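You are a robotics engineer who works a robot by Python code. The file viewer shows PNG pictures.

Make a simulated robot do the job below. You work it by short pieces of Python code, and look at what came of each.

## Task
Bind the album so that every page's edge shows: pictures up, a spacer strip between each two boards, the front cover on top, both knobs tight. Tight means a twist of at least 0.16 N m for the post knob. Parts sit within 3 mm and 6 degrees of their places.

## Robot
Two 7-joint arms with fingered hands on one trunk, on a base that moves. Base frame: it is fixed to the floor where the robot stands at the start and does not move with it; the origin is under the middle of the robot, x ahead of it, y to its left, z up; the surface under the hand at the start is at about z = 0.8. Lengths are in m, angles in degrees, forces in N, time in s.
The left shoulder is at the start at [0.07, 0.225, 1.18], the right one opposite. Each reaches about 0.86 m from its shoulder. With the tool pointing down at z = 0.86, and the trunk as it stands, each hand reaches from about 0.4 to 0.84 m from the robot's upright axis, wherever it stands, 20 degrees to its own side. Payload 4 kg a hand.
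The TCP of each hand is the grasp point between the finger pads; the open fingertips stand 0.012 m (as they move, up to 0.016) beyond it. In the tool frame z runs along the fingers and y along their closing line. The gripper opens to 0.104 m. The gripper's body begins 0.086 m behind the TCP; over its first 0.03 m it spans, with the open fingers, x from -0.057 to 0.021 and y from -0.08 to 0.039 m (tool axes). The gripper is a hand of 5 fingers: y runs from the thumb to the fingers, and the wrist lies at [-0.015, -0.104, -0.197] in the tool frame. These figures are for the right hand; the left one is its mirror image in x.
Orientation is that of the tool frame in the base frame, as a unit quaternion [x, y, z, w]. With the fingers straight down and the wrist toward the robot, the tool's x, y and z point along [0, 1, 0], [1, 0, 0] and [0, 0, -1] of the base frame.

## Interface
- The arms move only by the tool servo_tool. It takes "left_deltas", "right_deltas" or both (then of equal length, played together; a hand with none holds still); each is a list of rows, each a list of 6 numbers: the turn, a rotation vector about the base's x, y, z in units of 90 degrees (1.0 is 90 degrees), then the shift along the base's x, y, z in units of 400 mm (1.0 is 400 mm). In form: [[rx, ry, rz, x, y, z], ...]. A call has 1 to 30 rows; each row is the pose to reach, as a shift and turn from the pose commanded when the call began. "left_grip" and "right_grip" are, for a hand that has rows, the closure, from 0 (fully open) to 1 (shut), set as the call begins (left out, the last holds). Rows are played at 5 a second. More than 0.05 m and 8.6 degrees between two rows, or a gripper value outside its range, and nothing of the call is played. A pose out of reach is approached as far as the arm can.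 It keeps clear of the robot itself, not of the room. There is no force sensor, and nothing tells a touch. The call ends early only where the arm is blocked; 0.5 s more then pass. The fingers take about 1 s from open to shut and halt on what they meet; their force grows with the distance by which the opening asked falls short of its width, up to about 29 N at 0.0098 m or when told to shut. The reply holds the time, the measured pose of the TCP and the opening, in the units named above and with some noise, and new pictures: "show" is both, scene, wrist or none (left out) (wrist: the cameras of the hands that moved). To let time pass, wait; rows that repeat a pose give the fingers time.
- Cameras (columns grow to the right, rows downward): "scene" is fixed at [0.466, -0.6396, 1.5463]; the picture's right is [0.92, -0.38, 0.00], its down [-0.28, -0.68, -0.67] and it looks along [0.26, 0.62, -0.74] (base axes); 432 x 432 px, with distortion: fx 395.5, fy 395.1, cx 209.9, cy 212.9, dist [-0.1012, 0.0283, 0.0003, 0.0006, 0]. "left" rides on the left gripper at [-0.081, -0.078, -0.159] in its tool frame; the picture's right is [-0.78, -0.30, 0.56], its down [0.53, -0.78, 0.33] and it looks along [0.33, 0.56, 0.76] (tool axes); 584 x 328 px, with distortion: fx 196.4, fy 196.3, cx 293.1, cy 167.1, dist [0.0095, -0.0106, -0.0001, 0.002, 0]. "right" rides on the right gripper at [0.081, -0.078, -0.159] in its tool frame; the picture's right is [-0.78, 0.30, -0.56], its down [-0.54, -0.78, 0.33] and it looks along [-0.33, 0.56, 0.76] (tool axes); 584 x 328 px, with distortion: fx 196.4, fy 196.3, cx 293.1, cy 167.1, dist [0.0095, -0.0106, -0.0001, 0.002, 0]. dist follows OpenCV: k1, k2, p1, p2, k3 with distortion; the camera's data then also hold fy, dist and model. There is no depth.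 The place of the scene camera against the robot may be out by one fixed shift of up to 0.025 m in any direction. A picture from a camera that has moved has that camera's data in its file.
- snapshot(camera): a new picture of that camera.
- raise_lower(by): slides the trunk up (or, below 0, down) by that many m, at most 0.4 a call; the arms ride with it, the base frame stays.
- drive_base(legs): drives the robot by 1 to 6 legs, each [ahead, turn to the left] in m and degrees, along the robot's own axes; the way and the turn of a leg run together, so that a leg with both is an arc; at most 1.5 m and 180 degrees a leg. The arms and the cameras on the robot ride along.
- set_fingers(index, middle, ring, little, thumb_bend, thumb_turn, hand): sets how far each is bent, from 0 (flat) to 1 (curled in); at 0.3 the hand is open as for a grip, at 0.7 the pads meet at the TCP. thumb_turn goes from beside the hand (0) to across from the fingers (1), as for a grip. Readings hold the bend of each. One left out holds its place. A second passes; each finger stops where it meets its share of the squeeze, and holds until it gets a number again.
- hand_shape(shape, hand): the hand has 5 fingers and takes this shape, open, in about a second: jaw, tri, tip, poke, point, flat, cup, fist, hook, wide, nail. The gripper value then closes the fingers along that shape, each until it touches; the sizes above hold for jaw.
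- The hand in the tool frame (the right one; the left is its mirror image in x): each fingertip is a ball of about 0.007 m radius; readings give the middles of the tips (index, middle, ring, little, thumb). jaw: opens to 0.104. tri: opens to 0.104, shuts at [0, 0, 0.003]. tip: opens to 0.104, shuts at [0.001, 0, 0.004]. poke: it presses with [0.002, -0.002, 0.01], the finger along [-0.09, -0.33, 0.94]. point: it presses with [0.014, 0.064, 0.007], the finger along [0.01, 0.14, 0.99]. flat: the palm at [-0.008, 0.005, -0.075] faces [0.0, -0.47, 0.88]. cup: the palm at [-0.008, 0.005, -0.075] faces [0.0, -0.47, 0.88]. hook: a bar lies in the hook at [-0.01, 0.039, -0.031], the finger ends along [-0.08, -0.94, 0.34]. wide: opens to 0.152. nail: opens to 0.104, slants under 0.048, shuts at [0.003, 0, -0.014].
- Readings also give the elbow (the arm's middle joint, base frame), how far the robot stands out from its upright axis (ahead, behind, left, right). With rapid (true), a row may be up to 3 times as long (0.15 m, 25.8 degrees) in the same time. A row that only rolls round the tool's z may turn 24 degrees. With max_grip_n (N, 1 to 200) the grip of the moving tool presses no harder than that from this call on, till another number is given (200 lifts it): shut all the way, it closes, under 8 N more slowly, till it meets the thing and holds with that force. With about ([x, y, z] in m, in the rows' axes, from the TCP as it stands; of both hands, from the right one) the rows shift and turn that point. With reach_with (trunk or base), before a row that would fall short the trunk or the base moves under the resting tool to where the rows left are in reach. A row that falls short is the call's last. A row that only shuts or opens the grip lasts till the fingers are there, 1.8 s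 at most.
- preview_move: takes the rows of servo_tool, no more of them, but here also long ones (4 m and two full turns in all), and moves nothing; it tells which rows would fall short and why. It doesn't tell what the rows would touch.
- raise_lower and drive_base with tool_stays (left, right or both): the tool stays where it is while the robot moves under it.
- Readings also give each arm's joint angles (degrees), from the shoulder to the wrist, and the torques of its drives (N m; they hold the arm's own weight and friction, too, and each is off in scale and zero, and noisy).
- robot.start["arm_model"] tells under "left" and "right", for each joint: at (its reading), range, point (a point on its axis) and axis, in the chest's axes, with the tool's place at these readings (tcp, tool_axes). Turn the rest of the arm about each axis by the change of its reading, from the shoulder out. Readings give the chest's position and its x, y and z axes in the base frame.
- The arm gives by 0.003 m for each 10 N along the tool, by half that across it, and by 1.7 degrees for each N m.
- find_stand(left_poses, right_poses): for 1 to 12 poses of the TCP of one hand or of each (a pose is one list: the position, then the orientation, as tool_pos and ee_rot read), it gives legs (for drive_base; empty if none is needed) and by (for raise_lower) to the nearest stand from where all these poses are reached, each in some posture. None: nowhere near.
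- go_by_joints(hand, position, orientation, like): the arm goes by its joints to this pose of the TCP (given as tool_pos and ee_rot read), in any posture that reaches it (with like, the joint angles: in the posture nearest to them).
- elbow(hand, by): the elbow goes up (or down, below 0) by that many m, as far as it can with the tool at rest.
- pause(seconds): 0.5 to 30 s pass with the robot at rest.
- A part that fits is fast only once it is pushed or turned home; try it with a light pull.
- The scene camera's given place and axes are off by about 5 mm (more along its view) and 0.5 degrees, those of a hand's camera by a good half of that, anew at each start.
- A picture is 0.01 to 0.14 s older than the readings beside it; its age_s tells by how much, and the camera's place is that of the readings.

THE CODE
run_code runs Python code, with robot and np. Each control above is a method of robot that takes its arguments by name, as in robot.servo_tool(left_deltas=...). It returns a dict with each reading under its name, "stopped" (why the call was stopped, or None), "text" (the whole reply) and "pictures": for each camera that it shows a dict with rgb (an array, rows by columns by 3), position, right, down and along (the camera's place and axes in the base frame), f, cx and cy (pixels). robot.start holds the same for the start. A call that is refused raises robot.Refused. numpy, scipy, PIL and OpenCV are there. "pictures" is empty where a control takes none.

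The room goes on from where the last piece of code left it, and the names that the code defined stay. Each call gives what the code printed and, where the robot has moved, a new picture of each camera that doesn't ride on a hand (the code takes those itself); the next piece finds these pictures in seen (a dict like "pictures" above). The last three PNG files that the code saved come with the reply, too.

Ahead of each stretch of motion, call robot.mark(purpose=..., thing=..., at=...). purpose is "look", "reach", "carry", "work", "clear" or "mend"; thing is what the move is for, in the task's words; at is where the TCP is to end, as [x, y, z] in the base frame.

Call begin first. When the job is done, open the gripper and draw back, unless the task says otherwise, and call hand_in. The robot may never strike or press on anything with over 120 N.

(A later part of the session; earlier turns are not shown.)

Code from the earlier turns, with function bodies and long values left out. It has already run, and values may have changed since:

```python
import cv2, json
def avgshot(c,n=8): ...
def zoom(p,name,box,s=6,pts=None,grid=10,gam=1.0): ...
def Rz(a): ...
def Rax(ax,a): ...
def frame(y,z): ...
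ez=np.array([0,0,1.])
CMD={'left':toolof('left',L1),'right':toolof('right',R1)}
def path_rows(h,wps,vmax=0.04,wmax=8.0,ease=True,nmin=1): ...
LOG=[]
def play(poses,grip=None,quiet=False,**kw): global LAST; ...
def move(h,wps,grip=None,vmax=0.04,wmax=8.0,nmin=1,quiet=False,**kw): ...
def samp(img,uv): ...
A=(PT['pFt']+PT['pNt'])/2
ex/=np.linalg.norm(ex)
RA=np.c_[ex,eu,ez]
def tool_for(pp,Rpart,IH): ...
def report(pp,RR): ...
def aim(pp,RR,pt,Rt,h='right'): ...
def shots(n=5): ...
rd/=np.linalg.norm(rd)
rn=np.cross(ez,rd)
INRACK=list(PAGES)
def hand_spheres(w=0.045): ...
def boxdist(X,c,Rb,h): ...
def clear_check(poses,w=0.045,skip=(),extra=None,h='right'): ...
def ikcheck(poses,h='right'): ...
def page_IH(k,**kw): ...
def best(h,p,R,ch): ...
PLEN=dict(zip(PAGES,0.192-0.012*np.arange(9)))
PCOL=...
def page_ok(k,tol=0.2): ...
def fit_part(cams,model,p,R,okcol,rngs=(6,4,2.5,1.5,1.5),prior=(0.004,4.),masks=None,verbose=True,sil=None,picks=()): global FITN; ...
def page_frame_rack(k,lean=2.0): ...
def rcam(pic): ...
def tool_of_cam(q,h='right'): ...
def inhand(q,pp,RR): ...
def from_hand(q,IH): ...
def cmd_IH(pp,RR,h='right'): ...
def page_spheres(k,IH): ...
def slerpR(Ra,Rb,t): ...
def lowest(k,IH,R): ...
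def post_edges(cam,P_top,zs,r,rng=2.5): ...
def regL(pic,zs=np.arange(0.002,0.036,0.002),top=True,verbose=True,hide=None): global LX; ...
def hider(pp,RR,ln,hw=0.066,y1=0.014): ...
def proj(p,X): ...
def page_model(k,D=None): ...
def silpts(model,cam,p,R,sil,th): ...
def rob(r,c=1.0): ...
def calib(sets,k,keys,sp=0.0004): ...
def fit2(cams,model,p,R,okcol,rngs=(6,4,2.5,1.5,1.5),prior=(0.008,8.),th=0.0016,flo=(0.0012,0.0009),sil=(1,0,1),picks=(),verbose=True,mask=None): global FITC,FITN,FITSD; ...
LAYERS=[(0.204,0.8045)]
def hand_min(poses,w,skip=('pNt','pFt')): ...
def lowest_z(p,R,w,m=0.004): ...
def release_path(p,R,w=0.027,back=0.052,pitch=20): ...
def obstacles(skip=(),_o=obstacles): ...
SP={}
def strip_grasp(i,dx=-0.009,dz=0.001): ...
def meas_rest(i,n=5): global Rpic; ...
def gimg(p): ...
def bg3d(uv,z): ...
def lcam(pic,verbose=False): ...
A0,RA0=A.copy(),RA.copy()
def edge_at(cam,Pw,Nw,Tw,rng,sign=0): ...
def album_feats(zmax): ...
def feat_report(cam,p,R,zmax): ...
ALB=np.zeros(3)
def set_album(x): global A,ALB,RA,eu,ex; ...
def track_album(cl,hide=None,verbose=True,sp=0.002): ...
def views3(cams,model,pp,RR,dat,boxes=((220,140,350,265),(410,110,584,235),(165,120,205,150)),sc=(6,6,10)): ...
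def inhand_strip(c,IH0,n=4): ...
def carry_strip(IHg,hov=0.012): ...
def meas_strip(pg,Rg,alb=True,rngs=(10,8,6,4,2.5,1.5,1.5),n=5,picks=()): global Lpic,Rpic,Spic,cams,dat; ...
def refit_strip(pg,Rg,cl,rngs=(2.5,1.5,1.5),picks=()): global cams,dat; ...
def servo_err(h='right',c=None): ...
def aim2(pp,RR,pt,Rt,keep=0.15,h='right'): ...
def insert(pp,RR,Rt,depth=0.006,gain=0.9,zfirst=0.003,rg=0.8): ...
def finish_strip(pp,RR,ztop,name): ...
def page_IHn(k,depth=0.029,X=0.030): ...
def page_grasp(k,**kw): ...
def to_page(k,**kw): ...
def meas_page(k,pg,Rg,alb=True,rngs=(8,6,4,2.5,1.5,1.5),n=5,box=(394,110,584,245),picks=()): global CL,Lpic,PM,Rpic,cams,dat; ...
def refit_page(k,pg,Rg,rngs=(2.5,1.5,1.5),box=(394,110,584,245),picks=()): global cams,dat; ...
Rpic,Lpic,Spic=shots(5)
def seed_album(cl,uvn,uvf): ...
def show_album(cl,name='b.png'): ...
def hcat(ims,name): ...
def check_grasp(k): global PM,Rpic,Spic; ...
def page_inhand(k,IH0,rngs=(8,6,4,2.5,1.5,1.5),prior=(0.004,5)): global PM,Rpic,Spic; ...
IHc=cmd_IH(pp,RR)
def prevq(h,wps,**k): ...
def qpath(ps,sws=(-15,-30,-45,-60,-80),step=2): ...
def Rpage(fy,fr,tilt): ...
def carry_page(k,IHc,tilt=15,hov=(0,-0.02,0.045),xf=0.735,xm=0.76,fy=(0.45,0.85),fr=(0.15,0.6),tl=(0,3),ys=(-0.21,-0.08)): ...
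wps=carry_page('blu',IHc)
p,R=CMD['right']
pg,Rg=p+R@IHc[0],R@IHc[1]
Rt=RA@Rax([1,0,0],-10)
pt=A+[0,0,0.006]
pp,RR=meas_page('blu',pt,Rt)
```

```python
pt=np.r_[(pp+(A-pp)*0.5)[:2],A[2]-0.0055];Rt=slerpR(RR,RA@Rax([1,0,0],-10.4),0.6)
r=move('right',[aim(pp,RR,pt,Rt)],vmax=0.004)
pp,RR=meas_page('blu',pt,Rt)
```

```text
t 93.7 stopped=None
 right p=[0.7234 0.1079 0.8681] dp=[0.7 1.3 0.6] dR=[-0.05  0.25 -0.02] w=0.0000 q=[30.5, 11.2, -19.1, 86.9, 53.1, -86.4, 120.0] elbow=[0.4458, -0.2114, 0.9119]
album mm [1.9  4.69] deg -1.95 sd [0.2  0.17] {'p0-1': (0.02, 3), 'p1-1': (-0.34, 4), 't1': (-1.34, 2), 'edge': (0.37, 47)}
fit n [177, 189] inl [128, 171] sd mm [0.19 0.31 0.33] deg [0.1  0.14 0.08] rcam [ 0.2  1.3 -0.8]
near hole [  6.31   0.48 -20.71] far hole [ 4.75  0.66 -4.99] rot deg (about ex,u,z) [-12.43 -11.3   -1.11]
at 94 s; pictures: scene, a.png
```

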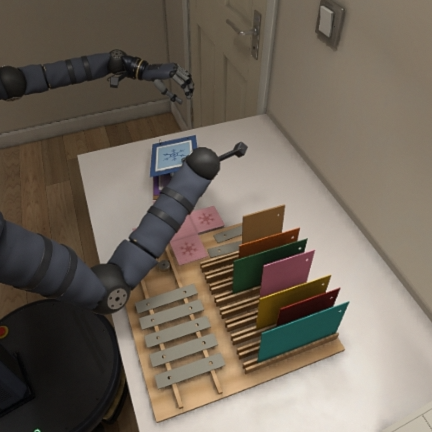

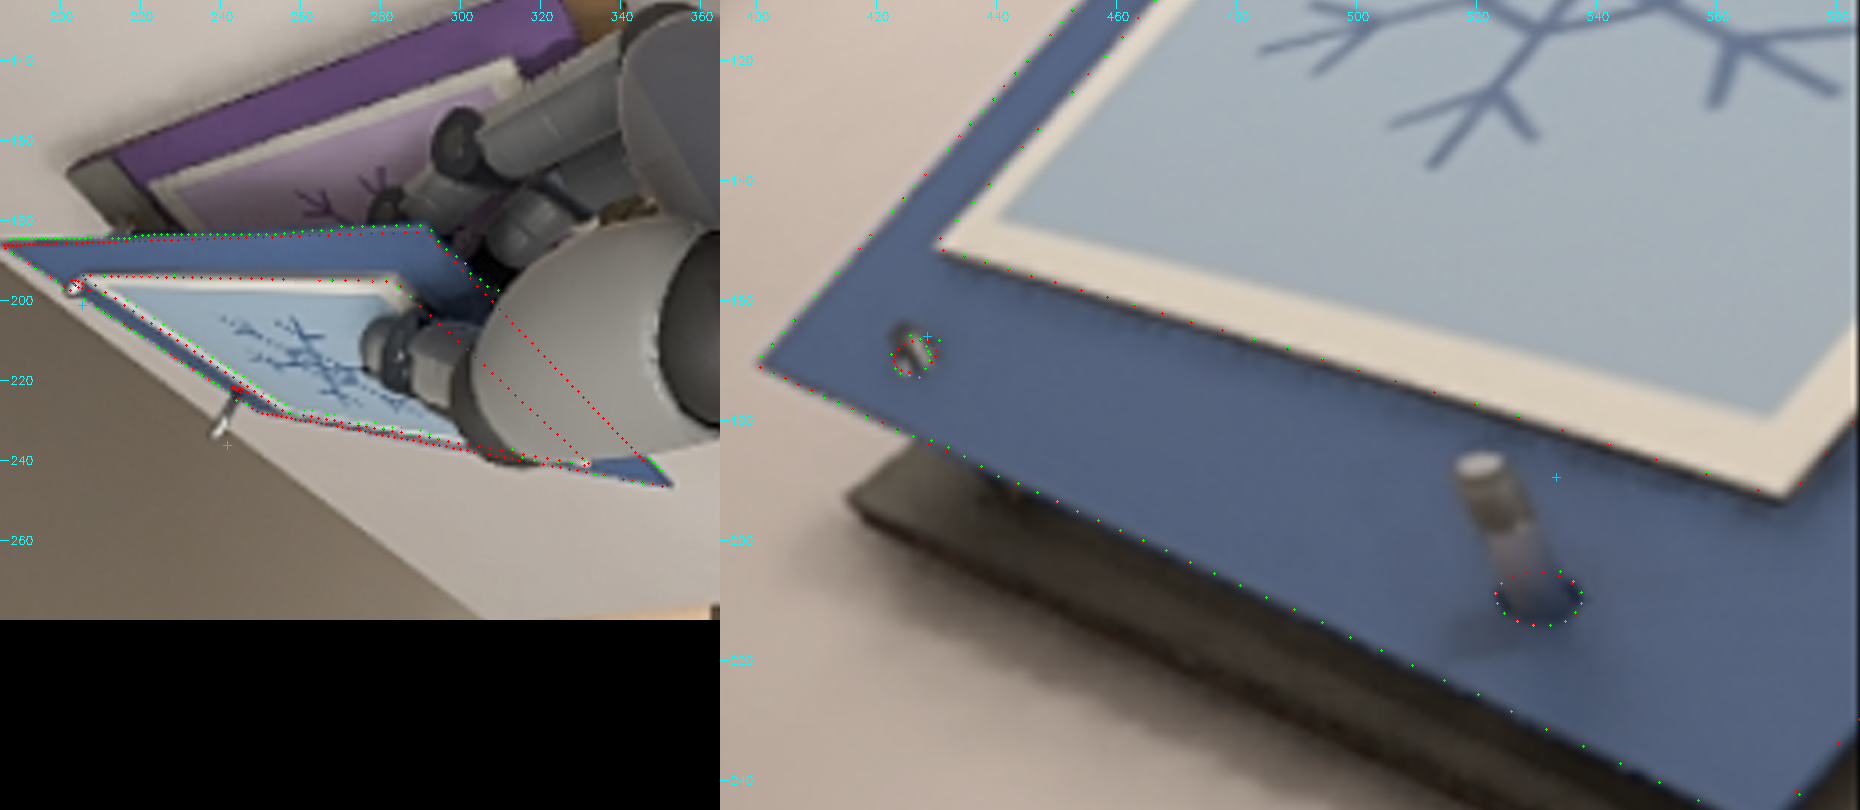

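```python
for r in LOG[-6:]: print(r['t'],r['right_bend'],r['right_fingertips'])
seed_album(CL,(520.7,187.3),(424.2,164.6))
hd=hider(pp,RR,PLEN['blu'])
track_album(CL,hd,sp=0.004);track_album(CL,hd,sp=0.004)
show_album(CL)
pp,RR=refit_page('blu',pp,RR)
zoom(Rpic,'c.png',(180,120,400,290),6,gam=.7)
```

```text
82.9 [0.57, 0.57, 0.56, 0.56, 0.56, 1.0] [[0.0061, 0.0239, 0.0048], [-0.0113, 0.0249, 0.0041], [-0.0282, 0.0257, -0.0002], [-0.0422, 0.0277, -0.0128], [-0.0005, -0.0258, 0.0033]]
85.2 [0.7, 0.7, 0.71, 0.71, 0.71, 1.0] [[0.0041, 0.0082, 0.0035], [-0.0108, 0.0064, 0.0041], [-0.0273, 0.004, 0.0009], [-0.0426, 0.004, -0.0128], [0.0015, -0.006, 0.0026]]
86.5 [0.69, 0.71, 0.71, 0.71, 0.71, 1.0] [[0.0073, 0.0076, 0.0044], [-0.0116, 0.0054, 0.0036], [-0.027, 0.0025, 0.0004], [-0.0436, 0.0028, -0.0119], [0.0016, -0.006, 0.0027]]
91.0 [0.7, 0.71, 0.71, 0.71, 0.71, 1.0] [[0.0069, 0.0075, 0.0038], [-0.0112, 0.0051, 0.0025], [-0.027, 0.0025, 0.0004], [-0.0436, 0.0028, -0.0119], [0.0005, -0.0072, 0.0027]]
92.4 [0.7, 0.71, 0.71, 0.71, 0.71, 1.0] [[0.0069, 0.0075, 0.0038], [-0.0112, 0.0051, 0.0025], [-0.027, 0.0025, 0.0004], [-0.0436, 0.0028, -0.0119], [0.0005, -0.0072, 0.0027]]
93.7 [0.71, 0.71, 0.71, 0.71, 0.7, 1.0] [[0.0118, 0.0027, 0.0036], [-0.0112, 0.0051, 0.0025], [-0.0276, 0.0042, 0.0017], [-0.043, 0.0042, -0.0126], [0.0006, -0.0085, 0.0032]]
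len 0.08
[ 0.0079  0.0045 -0.0495]
album mm [8.5  4.29] deg -2.06 sd [0.21 0.18] {'p0-1': (-0.22, 6), 'p0+1': (-0.27, 8), 't0': (0.13, 7), 'p1+1': (0.2, 3), 't1': (-0.1, 2), 'edge': (0.34, 48)}
album mm [8.46 4.19] deg -2.26 sd [0.21 0.17] {'p0-1': (-0.07, 5), 'p0+1': (-0.2, 9), 't0': (0.11, 7), 'p1-1': (0.12, 2), 'p1+1': (0.42, 2), 't1': (-0.31, 7), 'edge': (0.25, 48)}
fit n [170, 189] inl [126, 171] sd mm [0.19 0.31 0.33] deg [0.1  0.14 0.08] rcam [ 0.3  1.2 -0.8]
near hole [ -0.2    0.47 -20.82] far hole [-1.78  1.09 -5.03] rot deg (about ex,u,z) [-12.41 -11.39  -0.79]
at 94 s; pictures: b.png, a.png, c.png
```

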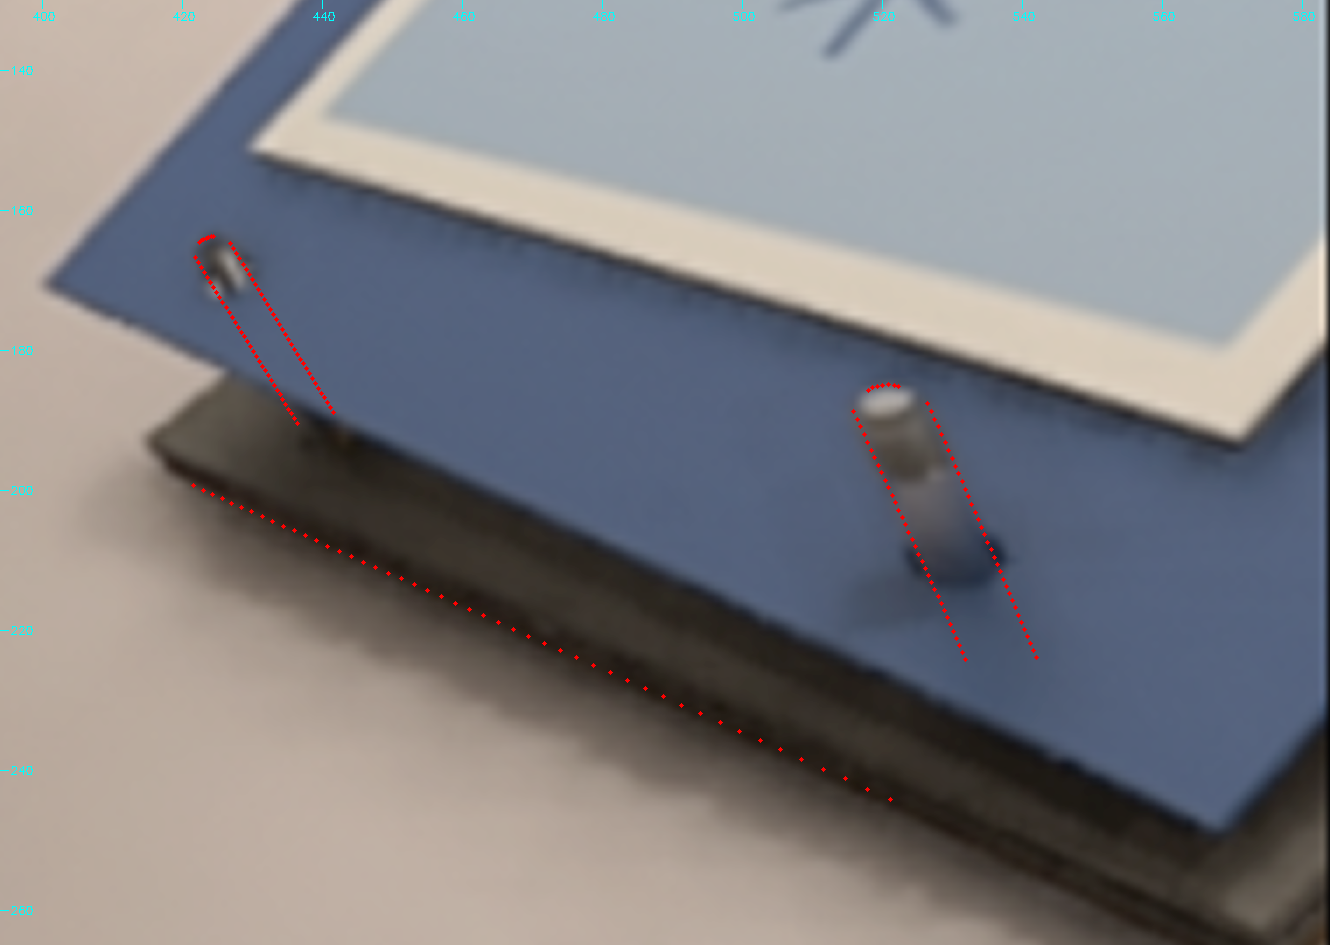

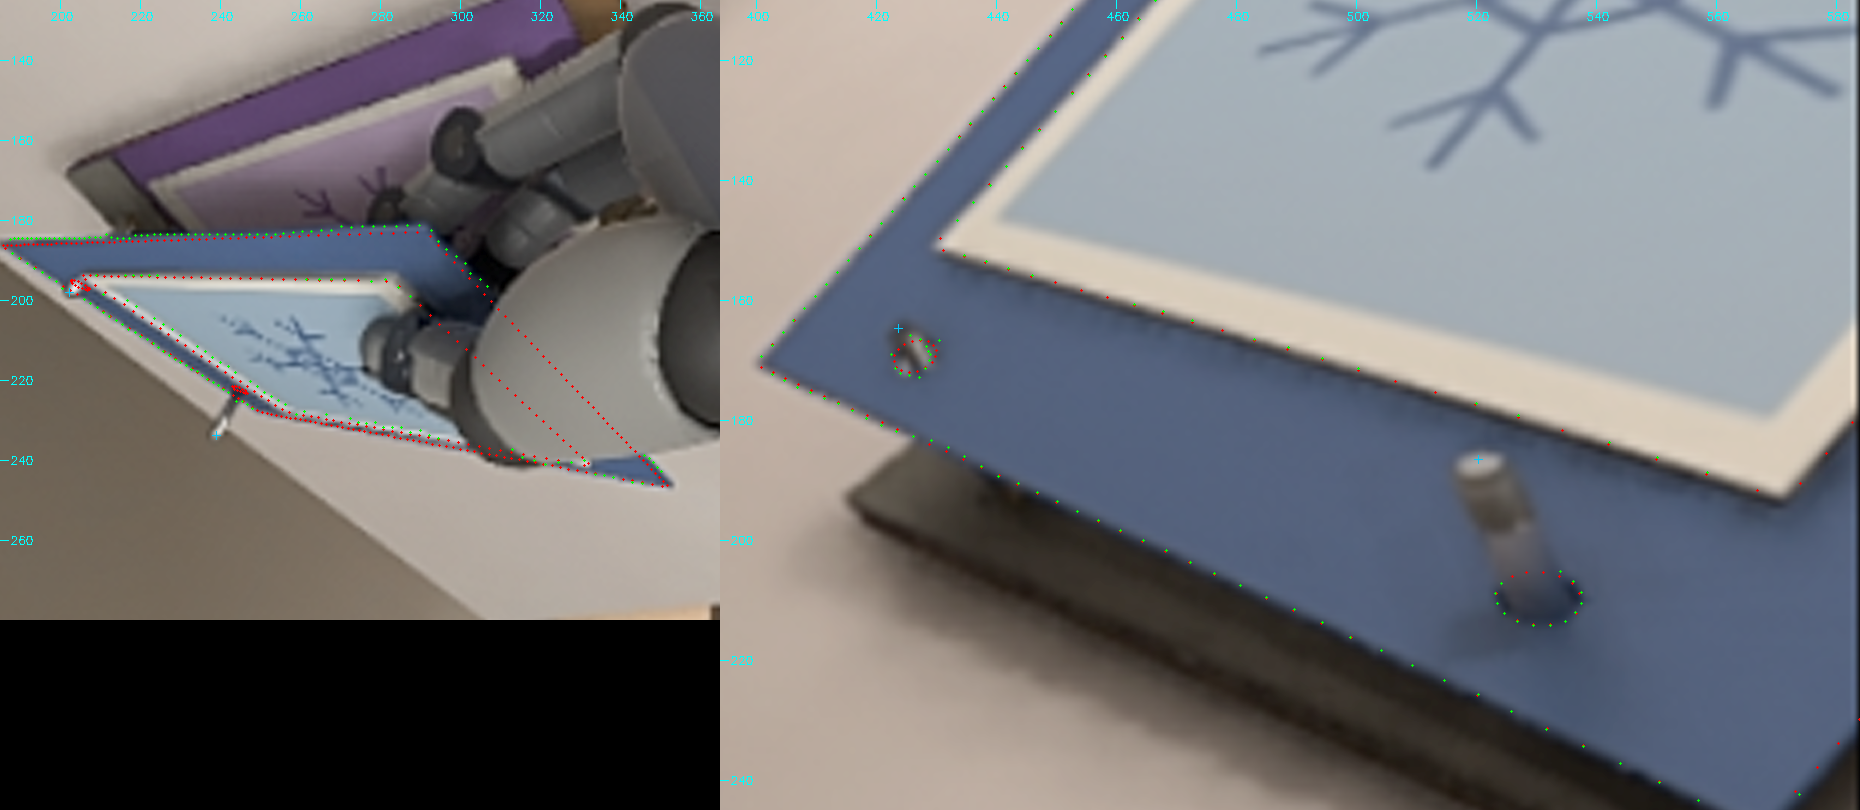

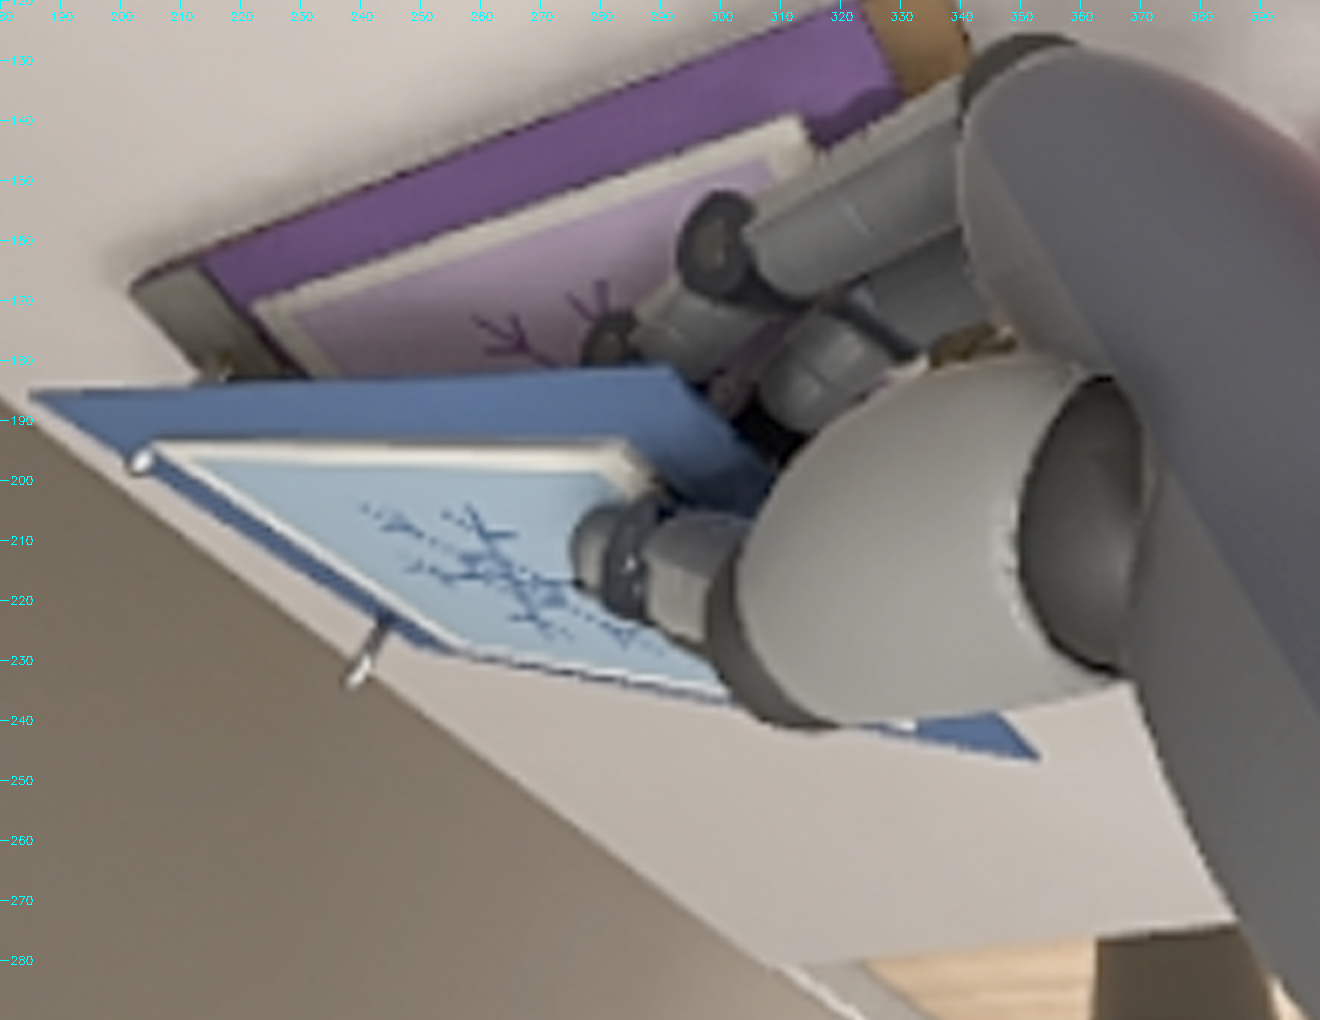

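```python
Rt=RA@Rax([1,0,0],-13);pt=A+[0,0,-0.022]
tgt=aim(pp,RR,pt,Rt);print(tgt[0],hand_min([tgt],0.002))
r=move('right',[tgt],vmax=0.006,wmax=3)
print(r['right_fingertips'])
pp,RR=meas_page('blu',pt,Rt,rngs=(12,10,8,6,4,2.5,1.5,1.5),box=(394,130,584,265))
```

```text
[0.7281 0.1042 0.8542] (0.003305163348412618, 'card2', 14, 0)
t 95.2 stopped=None
 right p=[0.7273 0.1032 0.854 ] dp=[-0.8 -1.  -0.2] dR=[-0.1   0.07  0.1 ] w=0.0000 q=[33.8, 12.1, -19.7, 77.7, 62.0, -88.0, 121.5] elbow=[0.4643, -0.2131, 0.9216]
[[0.0091, 0.0057, 0.0031], [-0.0101, 0.0052, 0.0041], [-0.0282, 0.0035, -0.0006], [-0.0421, 0.0019, -0.0123], [-0.0002, -0.0088, 0.0021]]
album mm [8.79 3.92] deg -2.16 sd [0.26 0.23] {'p0+1': (0.04, 4), 'p1-1': (-0.39, 2), 'p1+1': (-0.21, 16), 'edge': (1.58, 2)}
fit n [203, 192] inl [154, 185] sd mm [0.19 0.33 0.35] deg [0.09 0.11 0.07] rcam [-1.   0.1 -0.3]
near hole [ -5.19  -2.39 -17.66] far hole [ -5.55  -2.45 -25.26] rot deg (about ex,u,z) [-13.05   5.43   0.58]
at 95 s; pictures: scene, a.png
```

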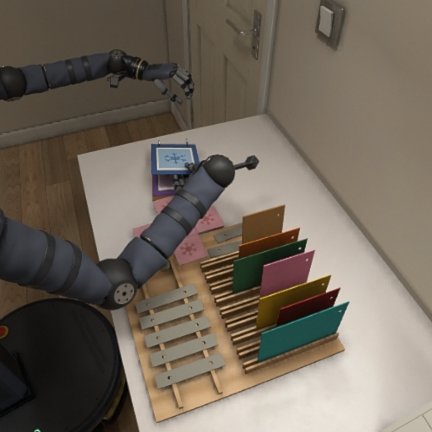

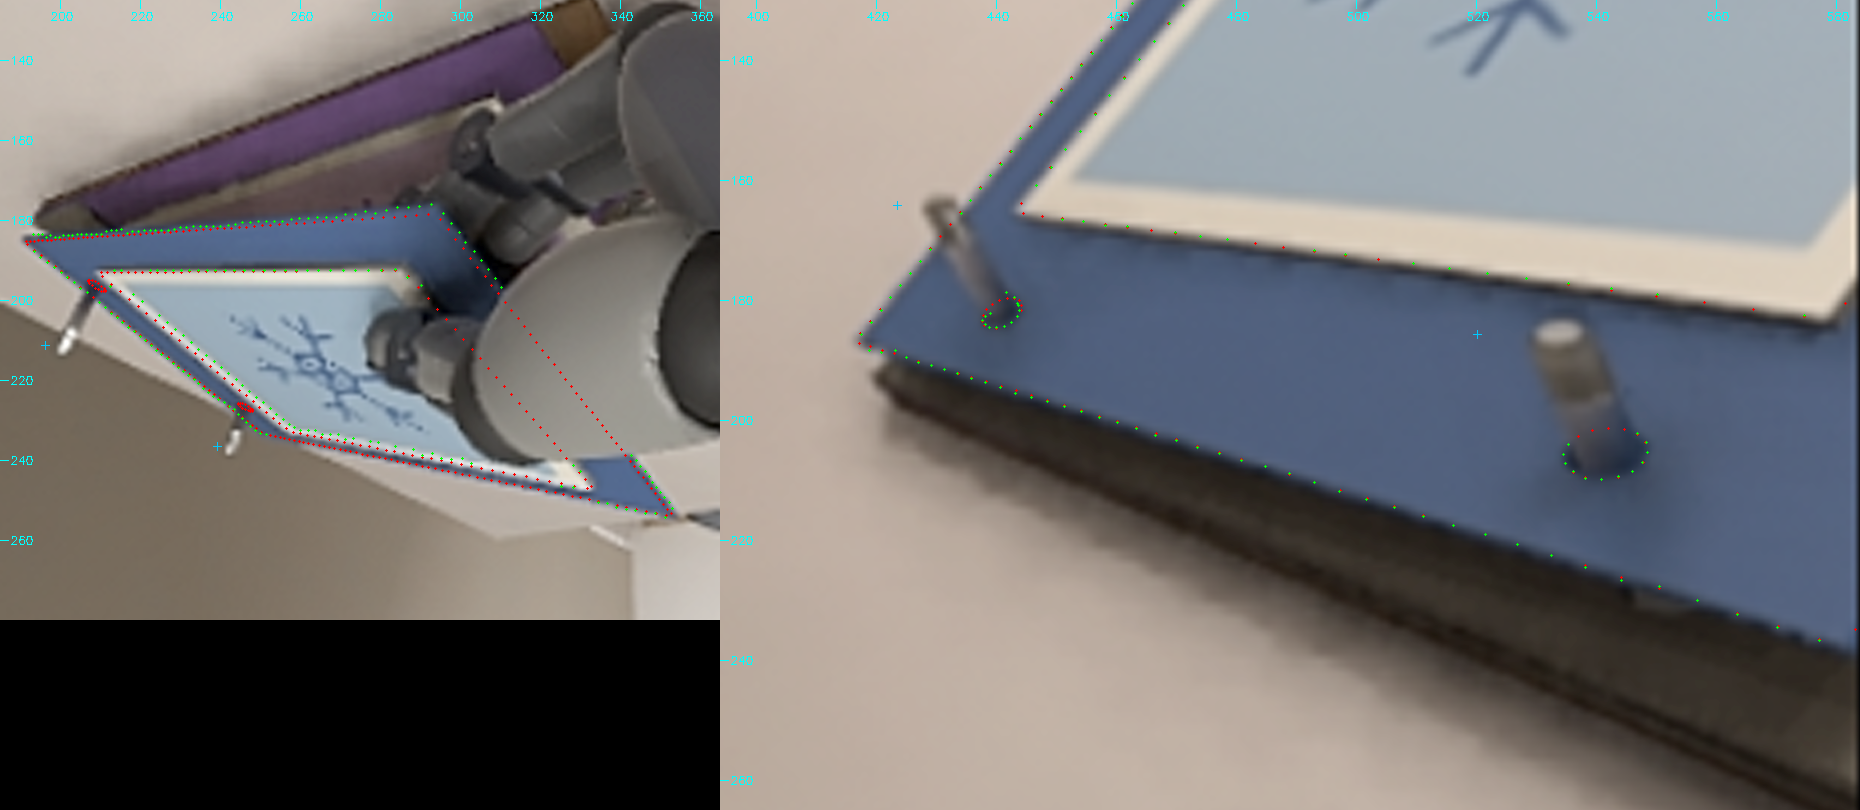

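```python
seed_album(CL,(533.7,185.3),(430.4,164.2))
hd=hider(pp,RR,PLEN['blu'])
track_album(CL,hd,sp=0.004);report(pp,RR)
for tl,ro,dz in((15,3,-0.028),(17,3,-0.031),(18,2,-0.032),(19,0,-0.033)):
    Rt=RA@Rax([1,0,0],-tl)@Rax([0,1,0],ro);pt=np.r_[pp[:2],A[2]+dz];tgt=aim(pp,RR,pt,Rt);print(tl,ro,dz,tgt[0].round(4),hand_min([tgt],0.002),hand_min([tgt],0.027))
S2=avgshot('scene',4)
hcat([zoom(Spic,None,(130,130,250,280),6),zoom(S2,None,(130,130,250,280),6)],'a.png')
```

```text
len 0.0785
[ 0.0026  0.0019 -0.0285]
album mm [3.66 1.22] deg -2.06 sd [0.19 0.17] {'p0-1': (-0.09, 2), 'p0+1': (-0.23, 14), 't0': (-0.26, 7), 'p1-1': (-0.16, 15), 'p1+1': (-0.08, 17), 't1': (0.23, 7), 'edge': (0.13, 48)}
near hole [ -0.16   0.57 -17.66] far hole [ -0.52   0.38 -25.26] rot deg (about ex,u,z) [-13.04   5.44   0.49]
15 3 -0.028 [0.7259 0.1057 0.8538] (0.003924769730286557, 'card2', 14, 0) (-0.0015790373687336514, 'card2', 14, 0)
17 3 -0.031 [0.7262 0.1069 0.8555] (0.007796232170064763, 'card2', 14, 0) (0.002335659824663114, 'card2', 14, 0)
18 2 -0.032 [0.7265 0.1077 0.8574] (0.010360563323891245, 'card2', 14, 0) (0.004928354232344731, 'card2', 14, 0)
19 0 -0.033 [0.7268 0.1088 0.8598] (0.013134828526656839, 'card2', 14, 0) (0.007765581896982452, 'card2', 14, 0)
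at 95 s; pictures: a.png
```

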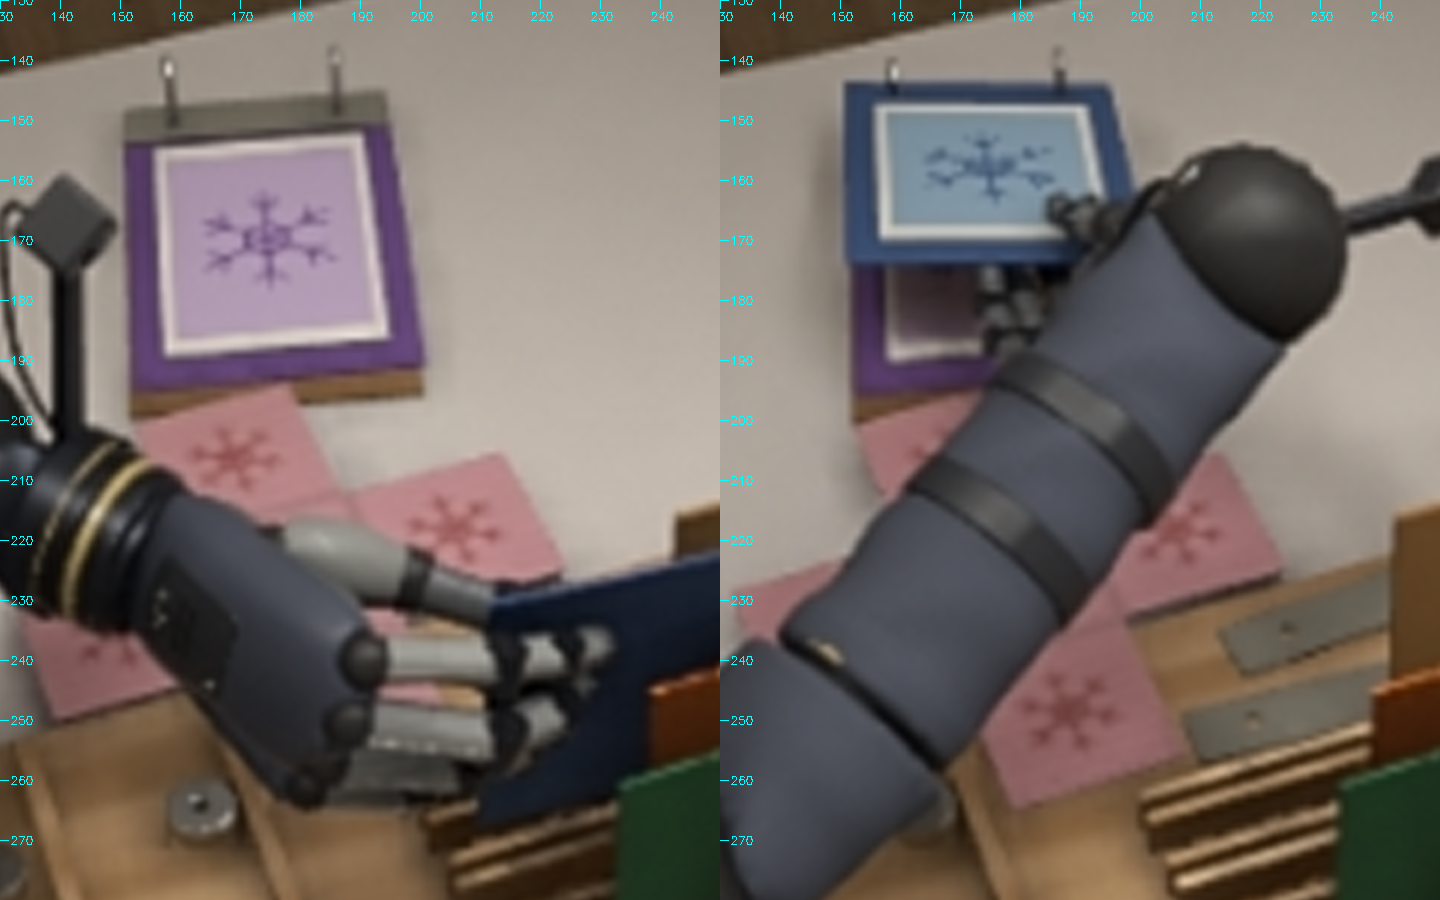

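```python
Rt=RA@Rax([1,0,0],-18)@Rax([0,1,0],2);pt=np.r_[pp[:2],A[2]-0.032];tgt=aim(pp,RR,pt,Rt)
r=move('right',[tgt],vmax=0.006,wmax=3)
pp,RR=meas_page('blu',pt,Rt,box=(394,130,584,265))
rp=release_path(*CMD['right']);print([q[0].round(4) for q in rp]);ps=path_rows('right',rp,vmax=0.01,wmax=4);print(len(ps),hand_min(ps,0.027));print(prevq('right',rp))
```

```text
t 96.2 stopped=None
 right p=[0.7274 0.1061 0.8575] dp=[ 0.9 -1.6  0.1] dR=[ 0.01  0.   -0.22] w=0.0000 q=[35.3, 12.2, -22.7, 80.4, 57.3, -89.6, 125.9] elbow=[0.4697, -0.2099, 0.9246]
album mm [3.9  1.46] deg -1.97 sd [0.28 0.27] {'p0+1': (0.2, 2), 'p1-1': (0.59, 9), 'p1+1': (0.61, 2), 't1': (-1.0, 7)}
fit n [174, 193] inl [124, 176] sd mm [0.18 0.3  0.33] deg [0.1  0.13 0.07] rcam [-0.6 -0.  -1. ]
near hole [  3.77   1.11 -33.58] far hole [  3.75   0.36 -32.22] rot deg (about ex,u,z) [-18.24  -0.88  -0.69]
[array([0.7243, 0.1003, 0.854 ]), array([0.7207, 0.0878, 0.848 ]), array([0.7163, 0.0728, 0.843 ]), array([0.7119, 0.0578, 0.844 ])]
8 (0.004044306947582706, 'card2', 9, 4)
(True, 4, 'every row is in reach')
at 96 s; pictures: scene, a.png
```

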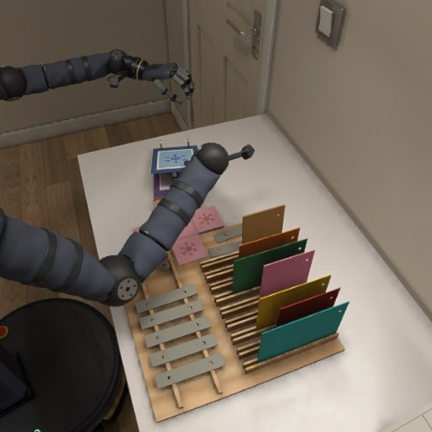

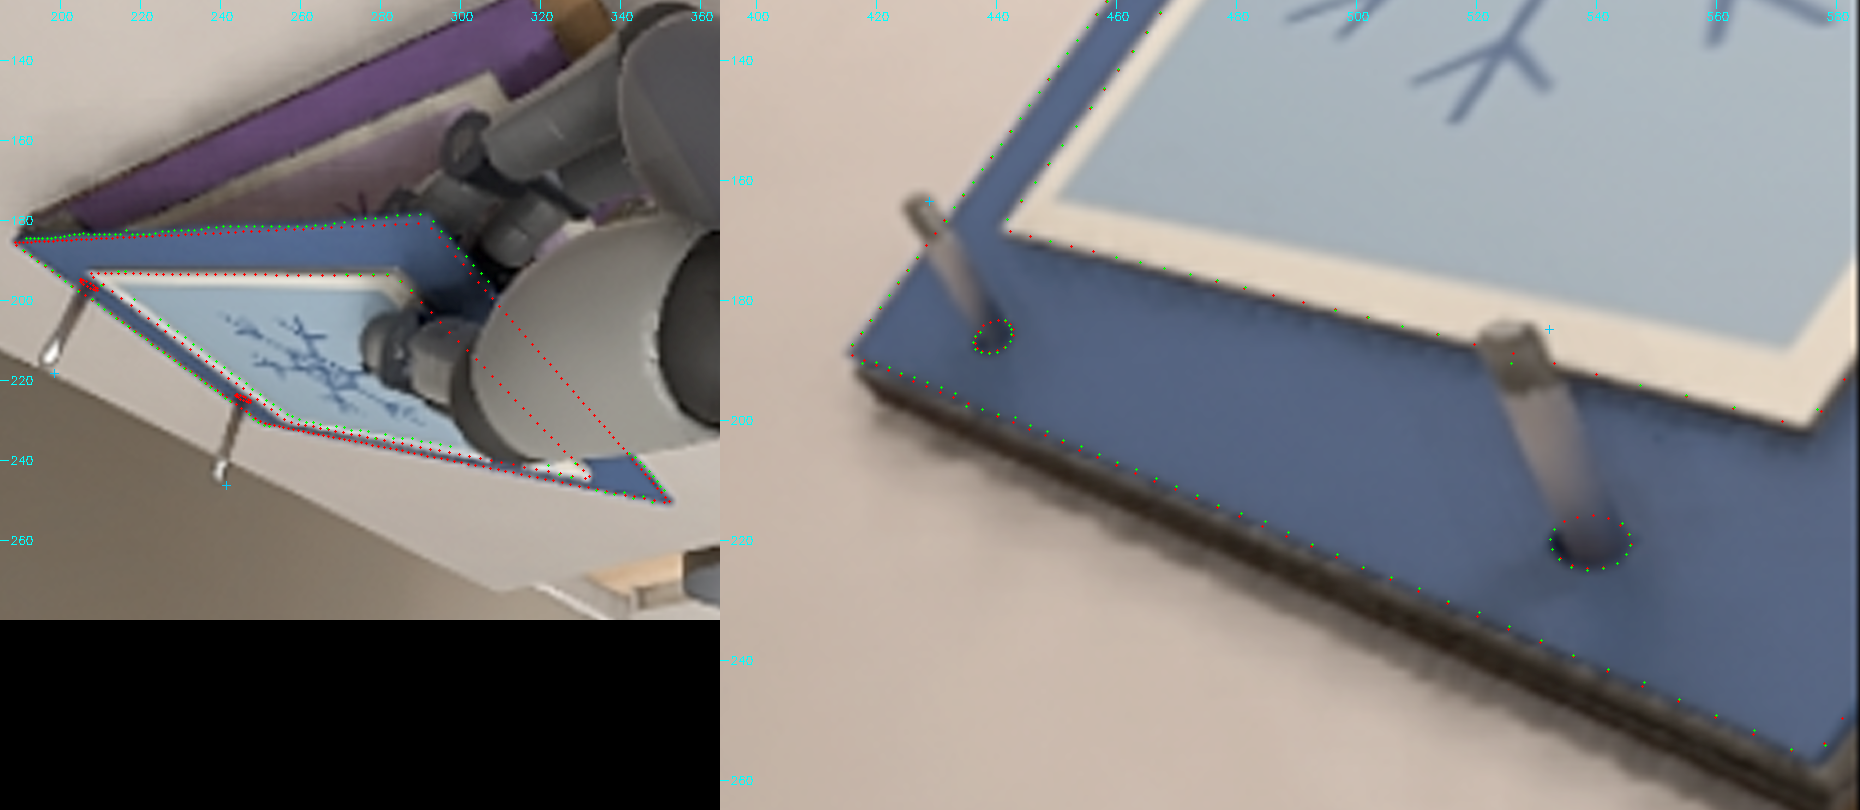

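```python
robot.mark(purpose='clear',thing='blue page',at=rp[-1][0].tolist())
r=play({'right':[CMD['right']]*2+ps},{'right':0.74})
Rpic,Lpic,Spic=shots(4);CL=lcam(Lpic)
hcat([zoom(Rpic,None,(150,100,400,300),4,gam=.8,grid=20),zoom(Lpic,None,(394,100,584,265),5,gam=.8,grid=20)],'a.png')
zoom(Spic,'b.png',(130,130,250,280),6);
```

```text
t 99.8 stopped=None
 right p=[0.7116 0.0592 0.8434] dp=[-0.3  1.4 -0.6] dR=[-0.01  0.01 -0.07] w=0.0286 q=[40.5, 15.8, -29.6, 81.6, 53.2, -104.2, 135.2] elbow=[0.4918, -0.2227, 0.9475]
at 100 s; pictures: scene, a.png, b.png
```

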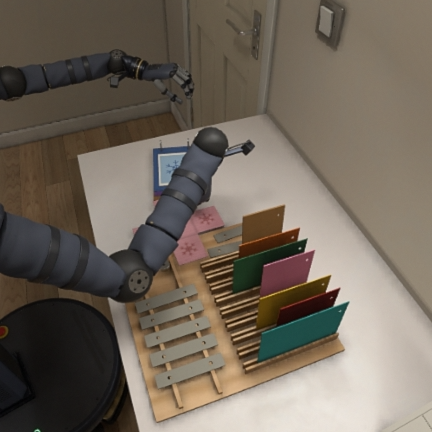

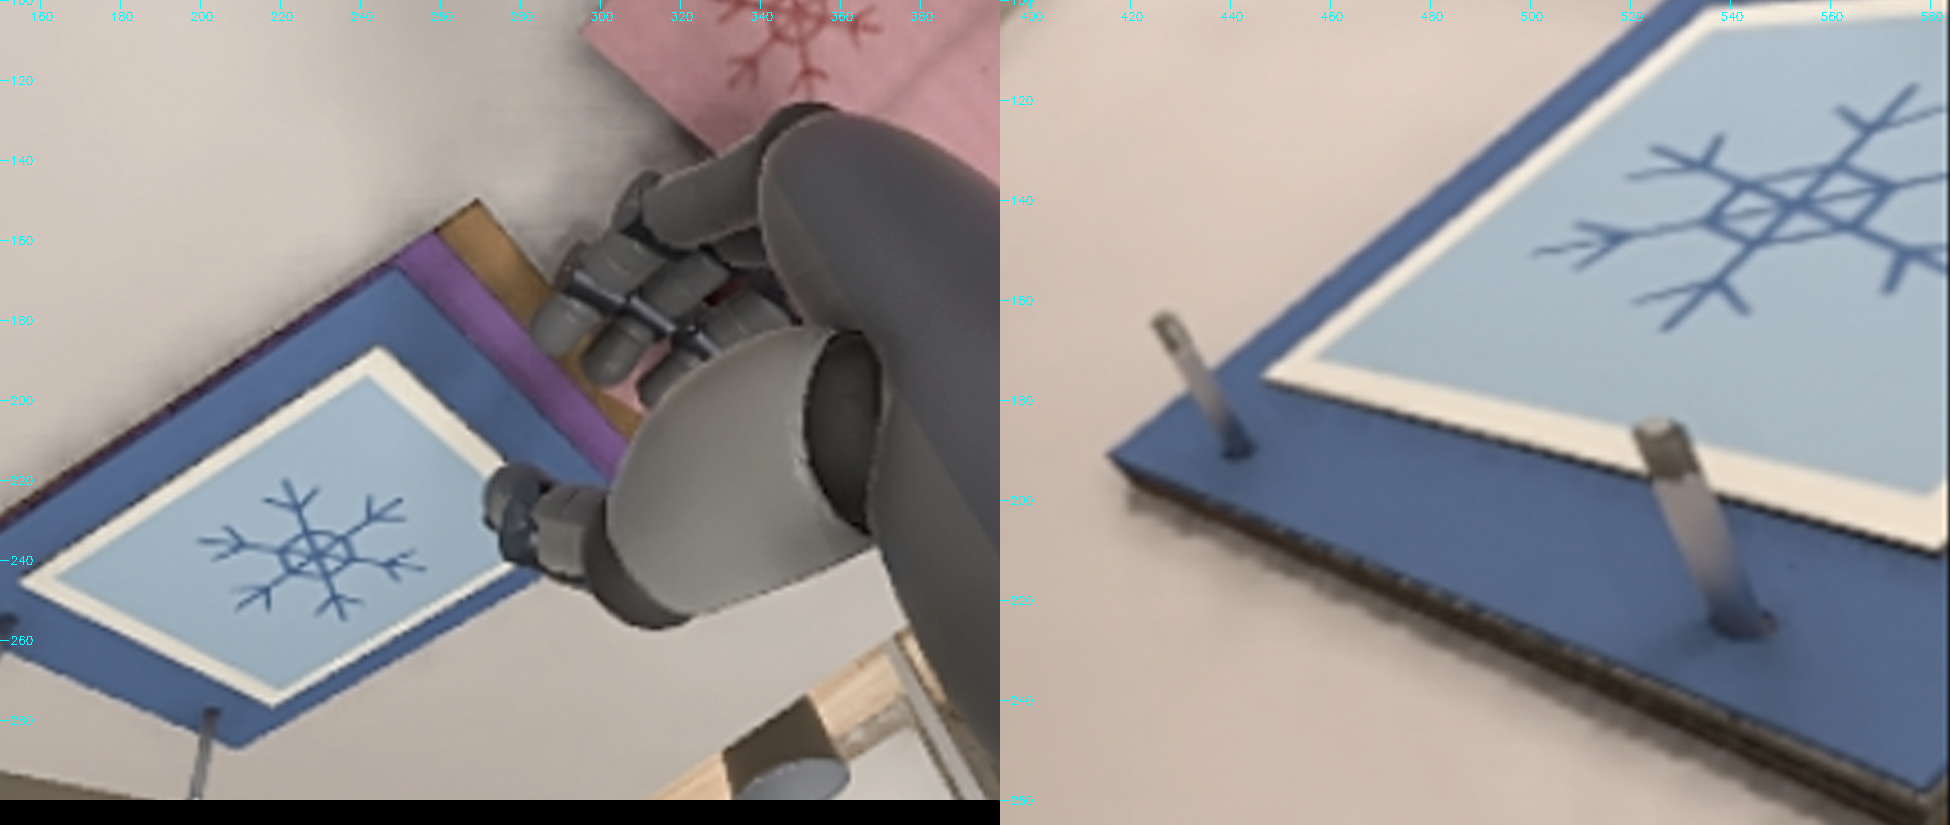

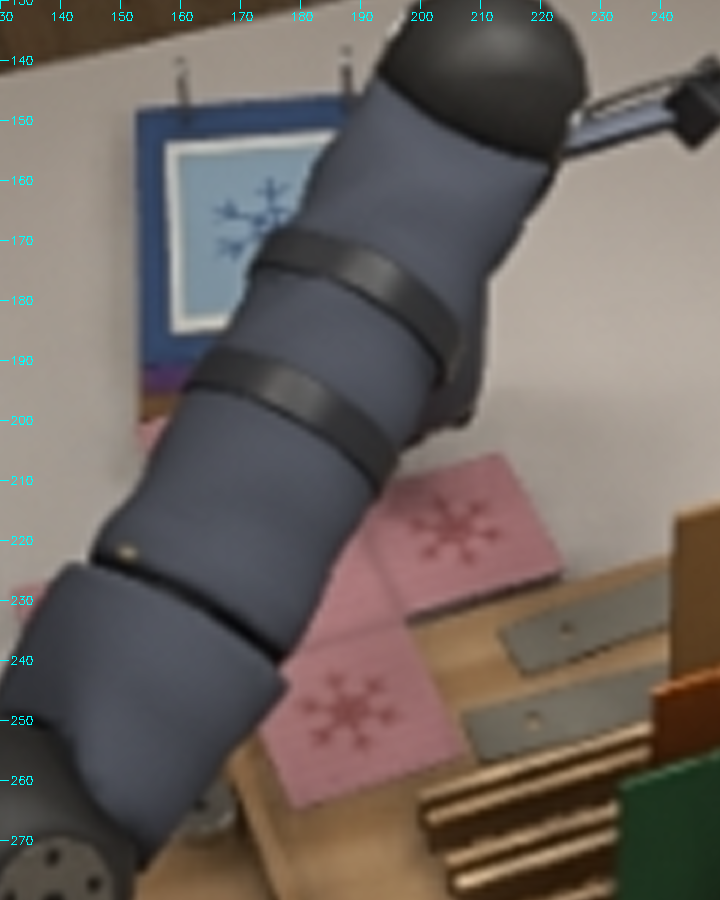

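```python
LAYERS.append((PLEN['blu'],0.8125));STACK=0.8108
def retrack(cl,hide=None):
    x0=ALB.copy();best=None
    F=album_feats(max(0.003,A0[2]-STACK-0.003))
    img=cl['rgb'].astype(np.float32);gy,gx=np.gradient(cv2.GaussianBlur(img,(0,0),0.7),axis=(0,1))
    G=np.sqrt((gx**2+gy**2).sum(2))[...,None].repeat(3,2)
    Pm=np.vstack([f[1] for f in F])
    for a in np.arange(-8,8.1,1):
        for b in np.arange(-8,8.1,1):
            for t in np.arange(-4,4.1,1):
                x=x0+[a/1000,b/1000,np.radians(t)];p=A0+RA0@[x[0],x[1],0];R=Rz(np.degrees(x[2]))@RA0;Pw=p+Pm@R.T
                g=np.minimum(samp(G,proj(cl,Pw))[:,0],14)
                if hide is not None: g=g[~hide(cl,Pw)]
                s=g.mean()
                if best is None or s>best[0]: best=(s,x)
    set_album(best[1]);track_album(cl,hide,verbose=False,sp=0.003);track_album(cl,hide,sp=0.003)
retrack(CL);show_album(CL)
def to_strip(i,dx=-0.012,hov=0.018):
    g,Rg=strip_grasp(i,dx=dx);p,R=CMD['right'];Rm=frame([1,0,0.],[0,0.1,-1]);h=g+[0,0,hov]
    return [(p+[-0.005,-0.012,0.035],slerpR(R,Rm,0.12)),(np.array([0.64,min(-0.05,h[1]+0.2),0.92]),Rm),(h+[0.005,0.01,0.035],slerpR(Rm,Rg,0.9)),(h,Rg)]
wps=to_strip(3);ps=path_rows('right',wps);print(prevq('right',wps));clear_check(ps,0.028);qpath(ps,sws=(-35,-50,-70,-90),step=4)
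print(SP.keys(),[ (i,SP[i][0].round(4)) for i in SP])
```

```text
album mm [7.44 1.89] deg -2.45 sd [0.19 0.15] {'p0-1': (-0.26, 28), 'p0+1': (-0.21, 26), 't0': (0.01, 6), 'p1-1': (-0.02, 28), 'p1+1': (0.21, 28), 't1': (-0.03, 7), 'edge': (0.11, 48)}
(False, 26, 'right hand would fall short: row 26 (row 26: joint 7 at its end (1 is at the shoulder); short by 0.006 m and 126.0 degrees; another posture of the arm reaches the last po')
clear {'strips': (0.004, 25), 'table': (0.023, 0), 'card1': (0.016, 0), 'card2': (0.015, 0), 'layer0': (0.023, 0), 'layer1': (0.024, 0), 'layer2': (0.029, 0)}
1 -35: [43, 18, -33, 83, 55, -104, 135] | -50: [49, 25, -47, 83, 67, -95, 140] | -70: [61, 32, -68, 83, 81, -82, 143] | -90: [77, 35, -92, 83, 96, -69, 144]
5 -35: [42, 19, -32, 97, 43, -114, 112] | -50: [50, 28, -46, 97, 55, -105, 120] | -70: [64, 36, -67, 97, 69, -92, 128] | -90: [82, 39, -92, 97, 81, -77, 131]
9 -50: [45, 31, -44, 112, 41, -108, 97] | -70: [61, 40, -66, 112, 54, -96, 109] | -90: [83, 44, -92, 112, 64, -81, 118]
13 -35: [28, 26, -29, 127, 17, -110, 58] | -50: [37, 36, -41, 127, 27, -105, 72] | -70: [55, 47, -63, 127, 38, -95, 87] | -90: [81, 51, -93, 127, 46, -83, 101]
17 -35: [11, 32, -10, 135, 33, -95, 23] | -50: [15, 45, -19, 135, 38, -86, 35] | -70: [29, 61, -40, 135, 42, -74, 50] | -90: [69, 70, -84, 135, 43, -61, 65]
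21 -35: [-2, 33, 12, 131, 60, -93, -19] | -50: [-5, 46, 7, 131, 65, -80, -12] | -70: [-6, 64, -1, 131, 70, -63, -5] | -90: [6, 81, -23, 131, 73, -45, 2]
25 -35: [-6, 32, 21, 122, 75, -105, -57] | -50: [-11, 44, 16, 122, 82, -92, -54] | -70: [-18, 61, 11, 122, 91, -74, -53] | -90: [-25, 78, 6, 122, 101, -56, -55]
26 -35: [-7, 31, 20, 119, 74, -106, -63] | -50: [-11, 43, 15, 119, 82, -93, -60] | -70: [-17, 60, 9, 119, 91, -75, -59] | -90: [-21, 77, 1, 119, 101, -57, -61]
dict_keys([2, 3, 4, 5, 6, 7]) [(2, array([ 0.5591, -0.1793,  0.8201])), (3, array([ 0.557 , -0.22  ,  0.8201])), (4, array([ 0.5557, -0.2589,  0.82  ])), (5, array([ 0.5543, -0.2984,  0.8201])), (6, array([ 0.5525, -0.3385,  0.8201])), (7, array([ 0.5493, -0.38  ,  0.8201]))]
at 100 s; pictures: scene, b.png
```

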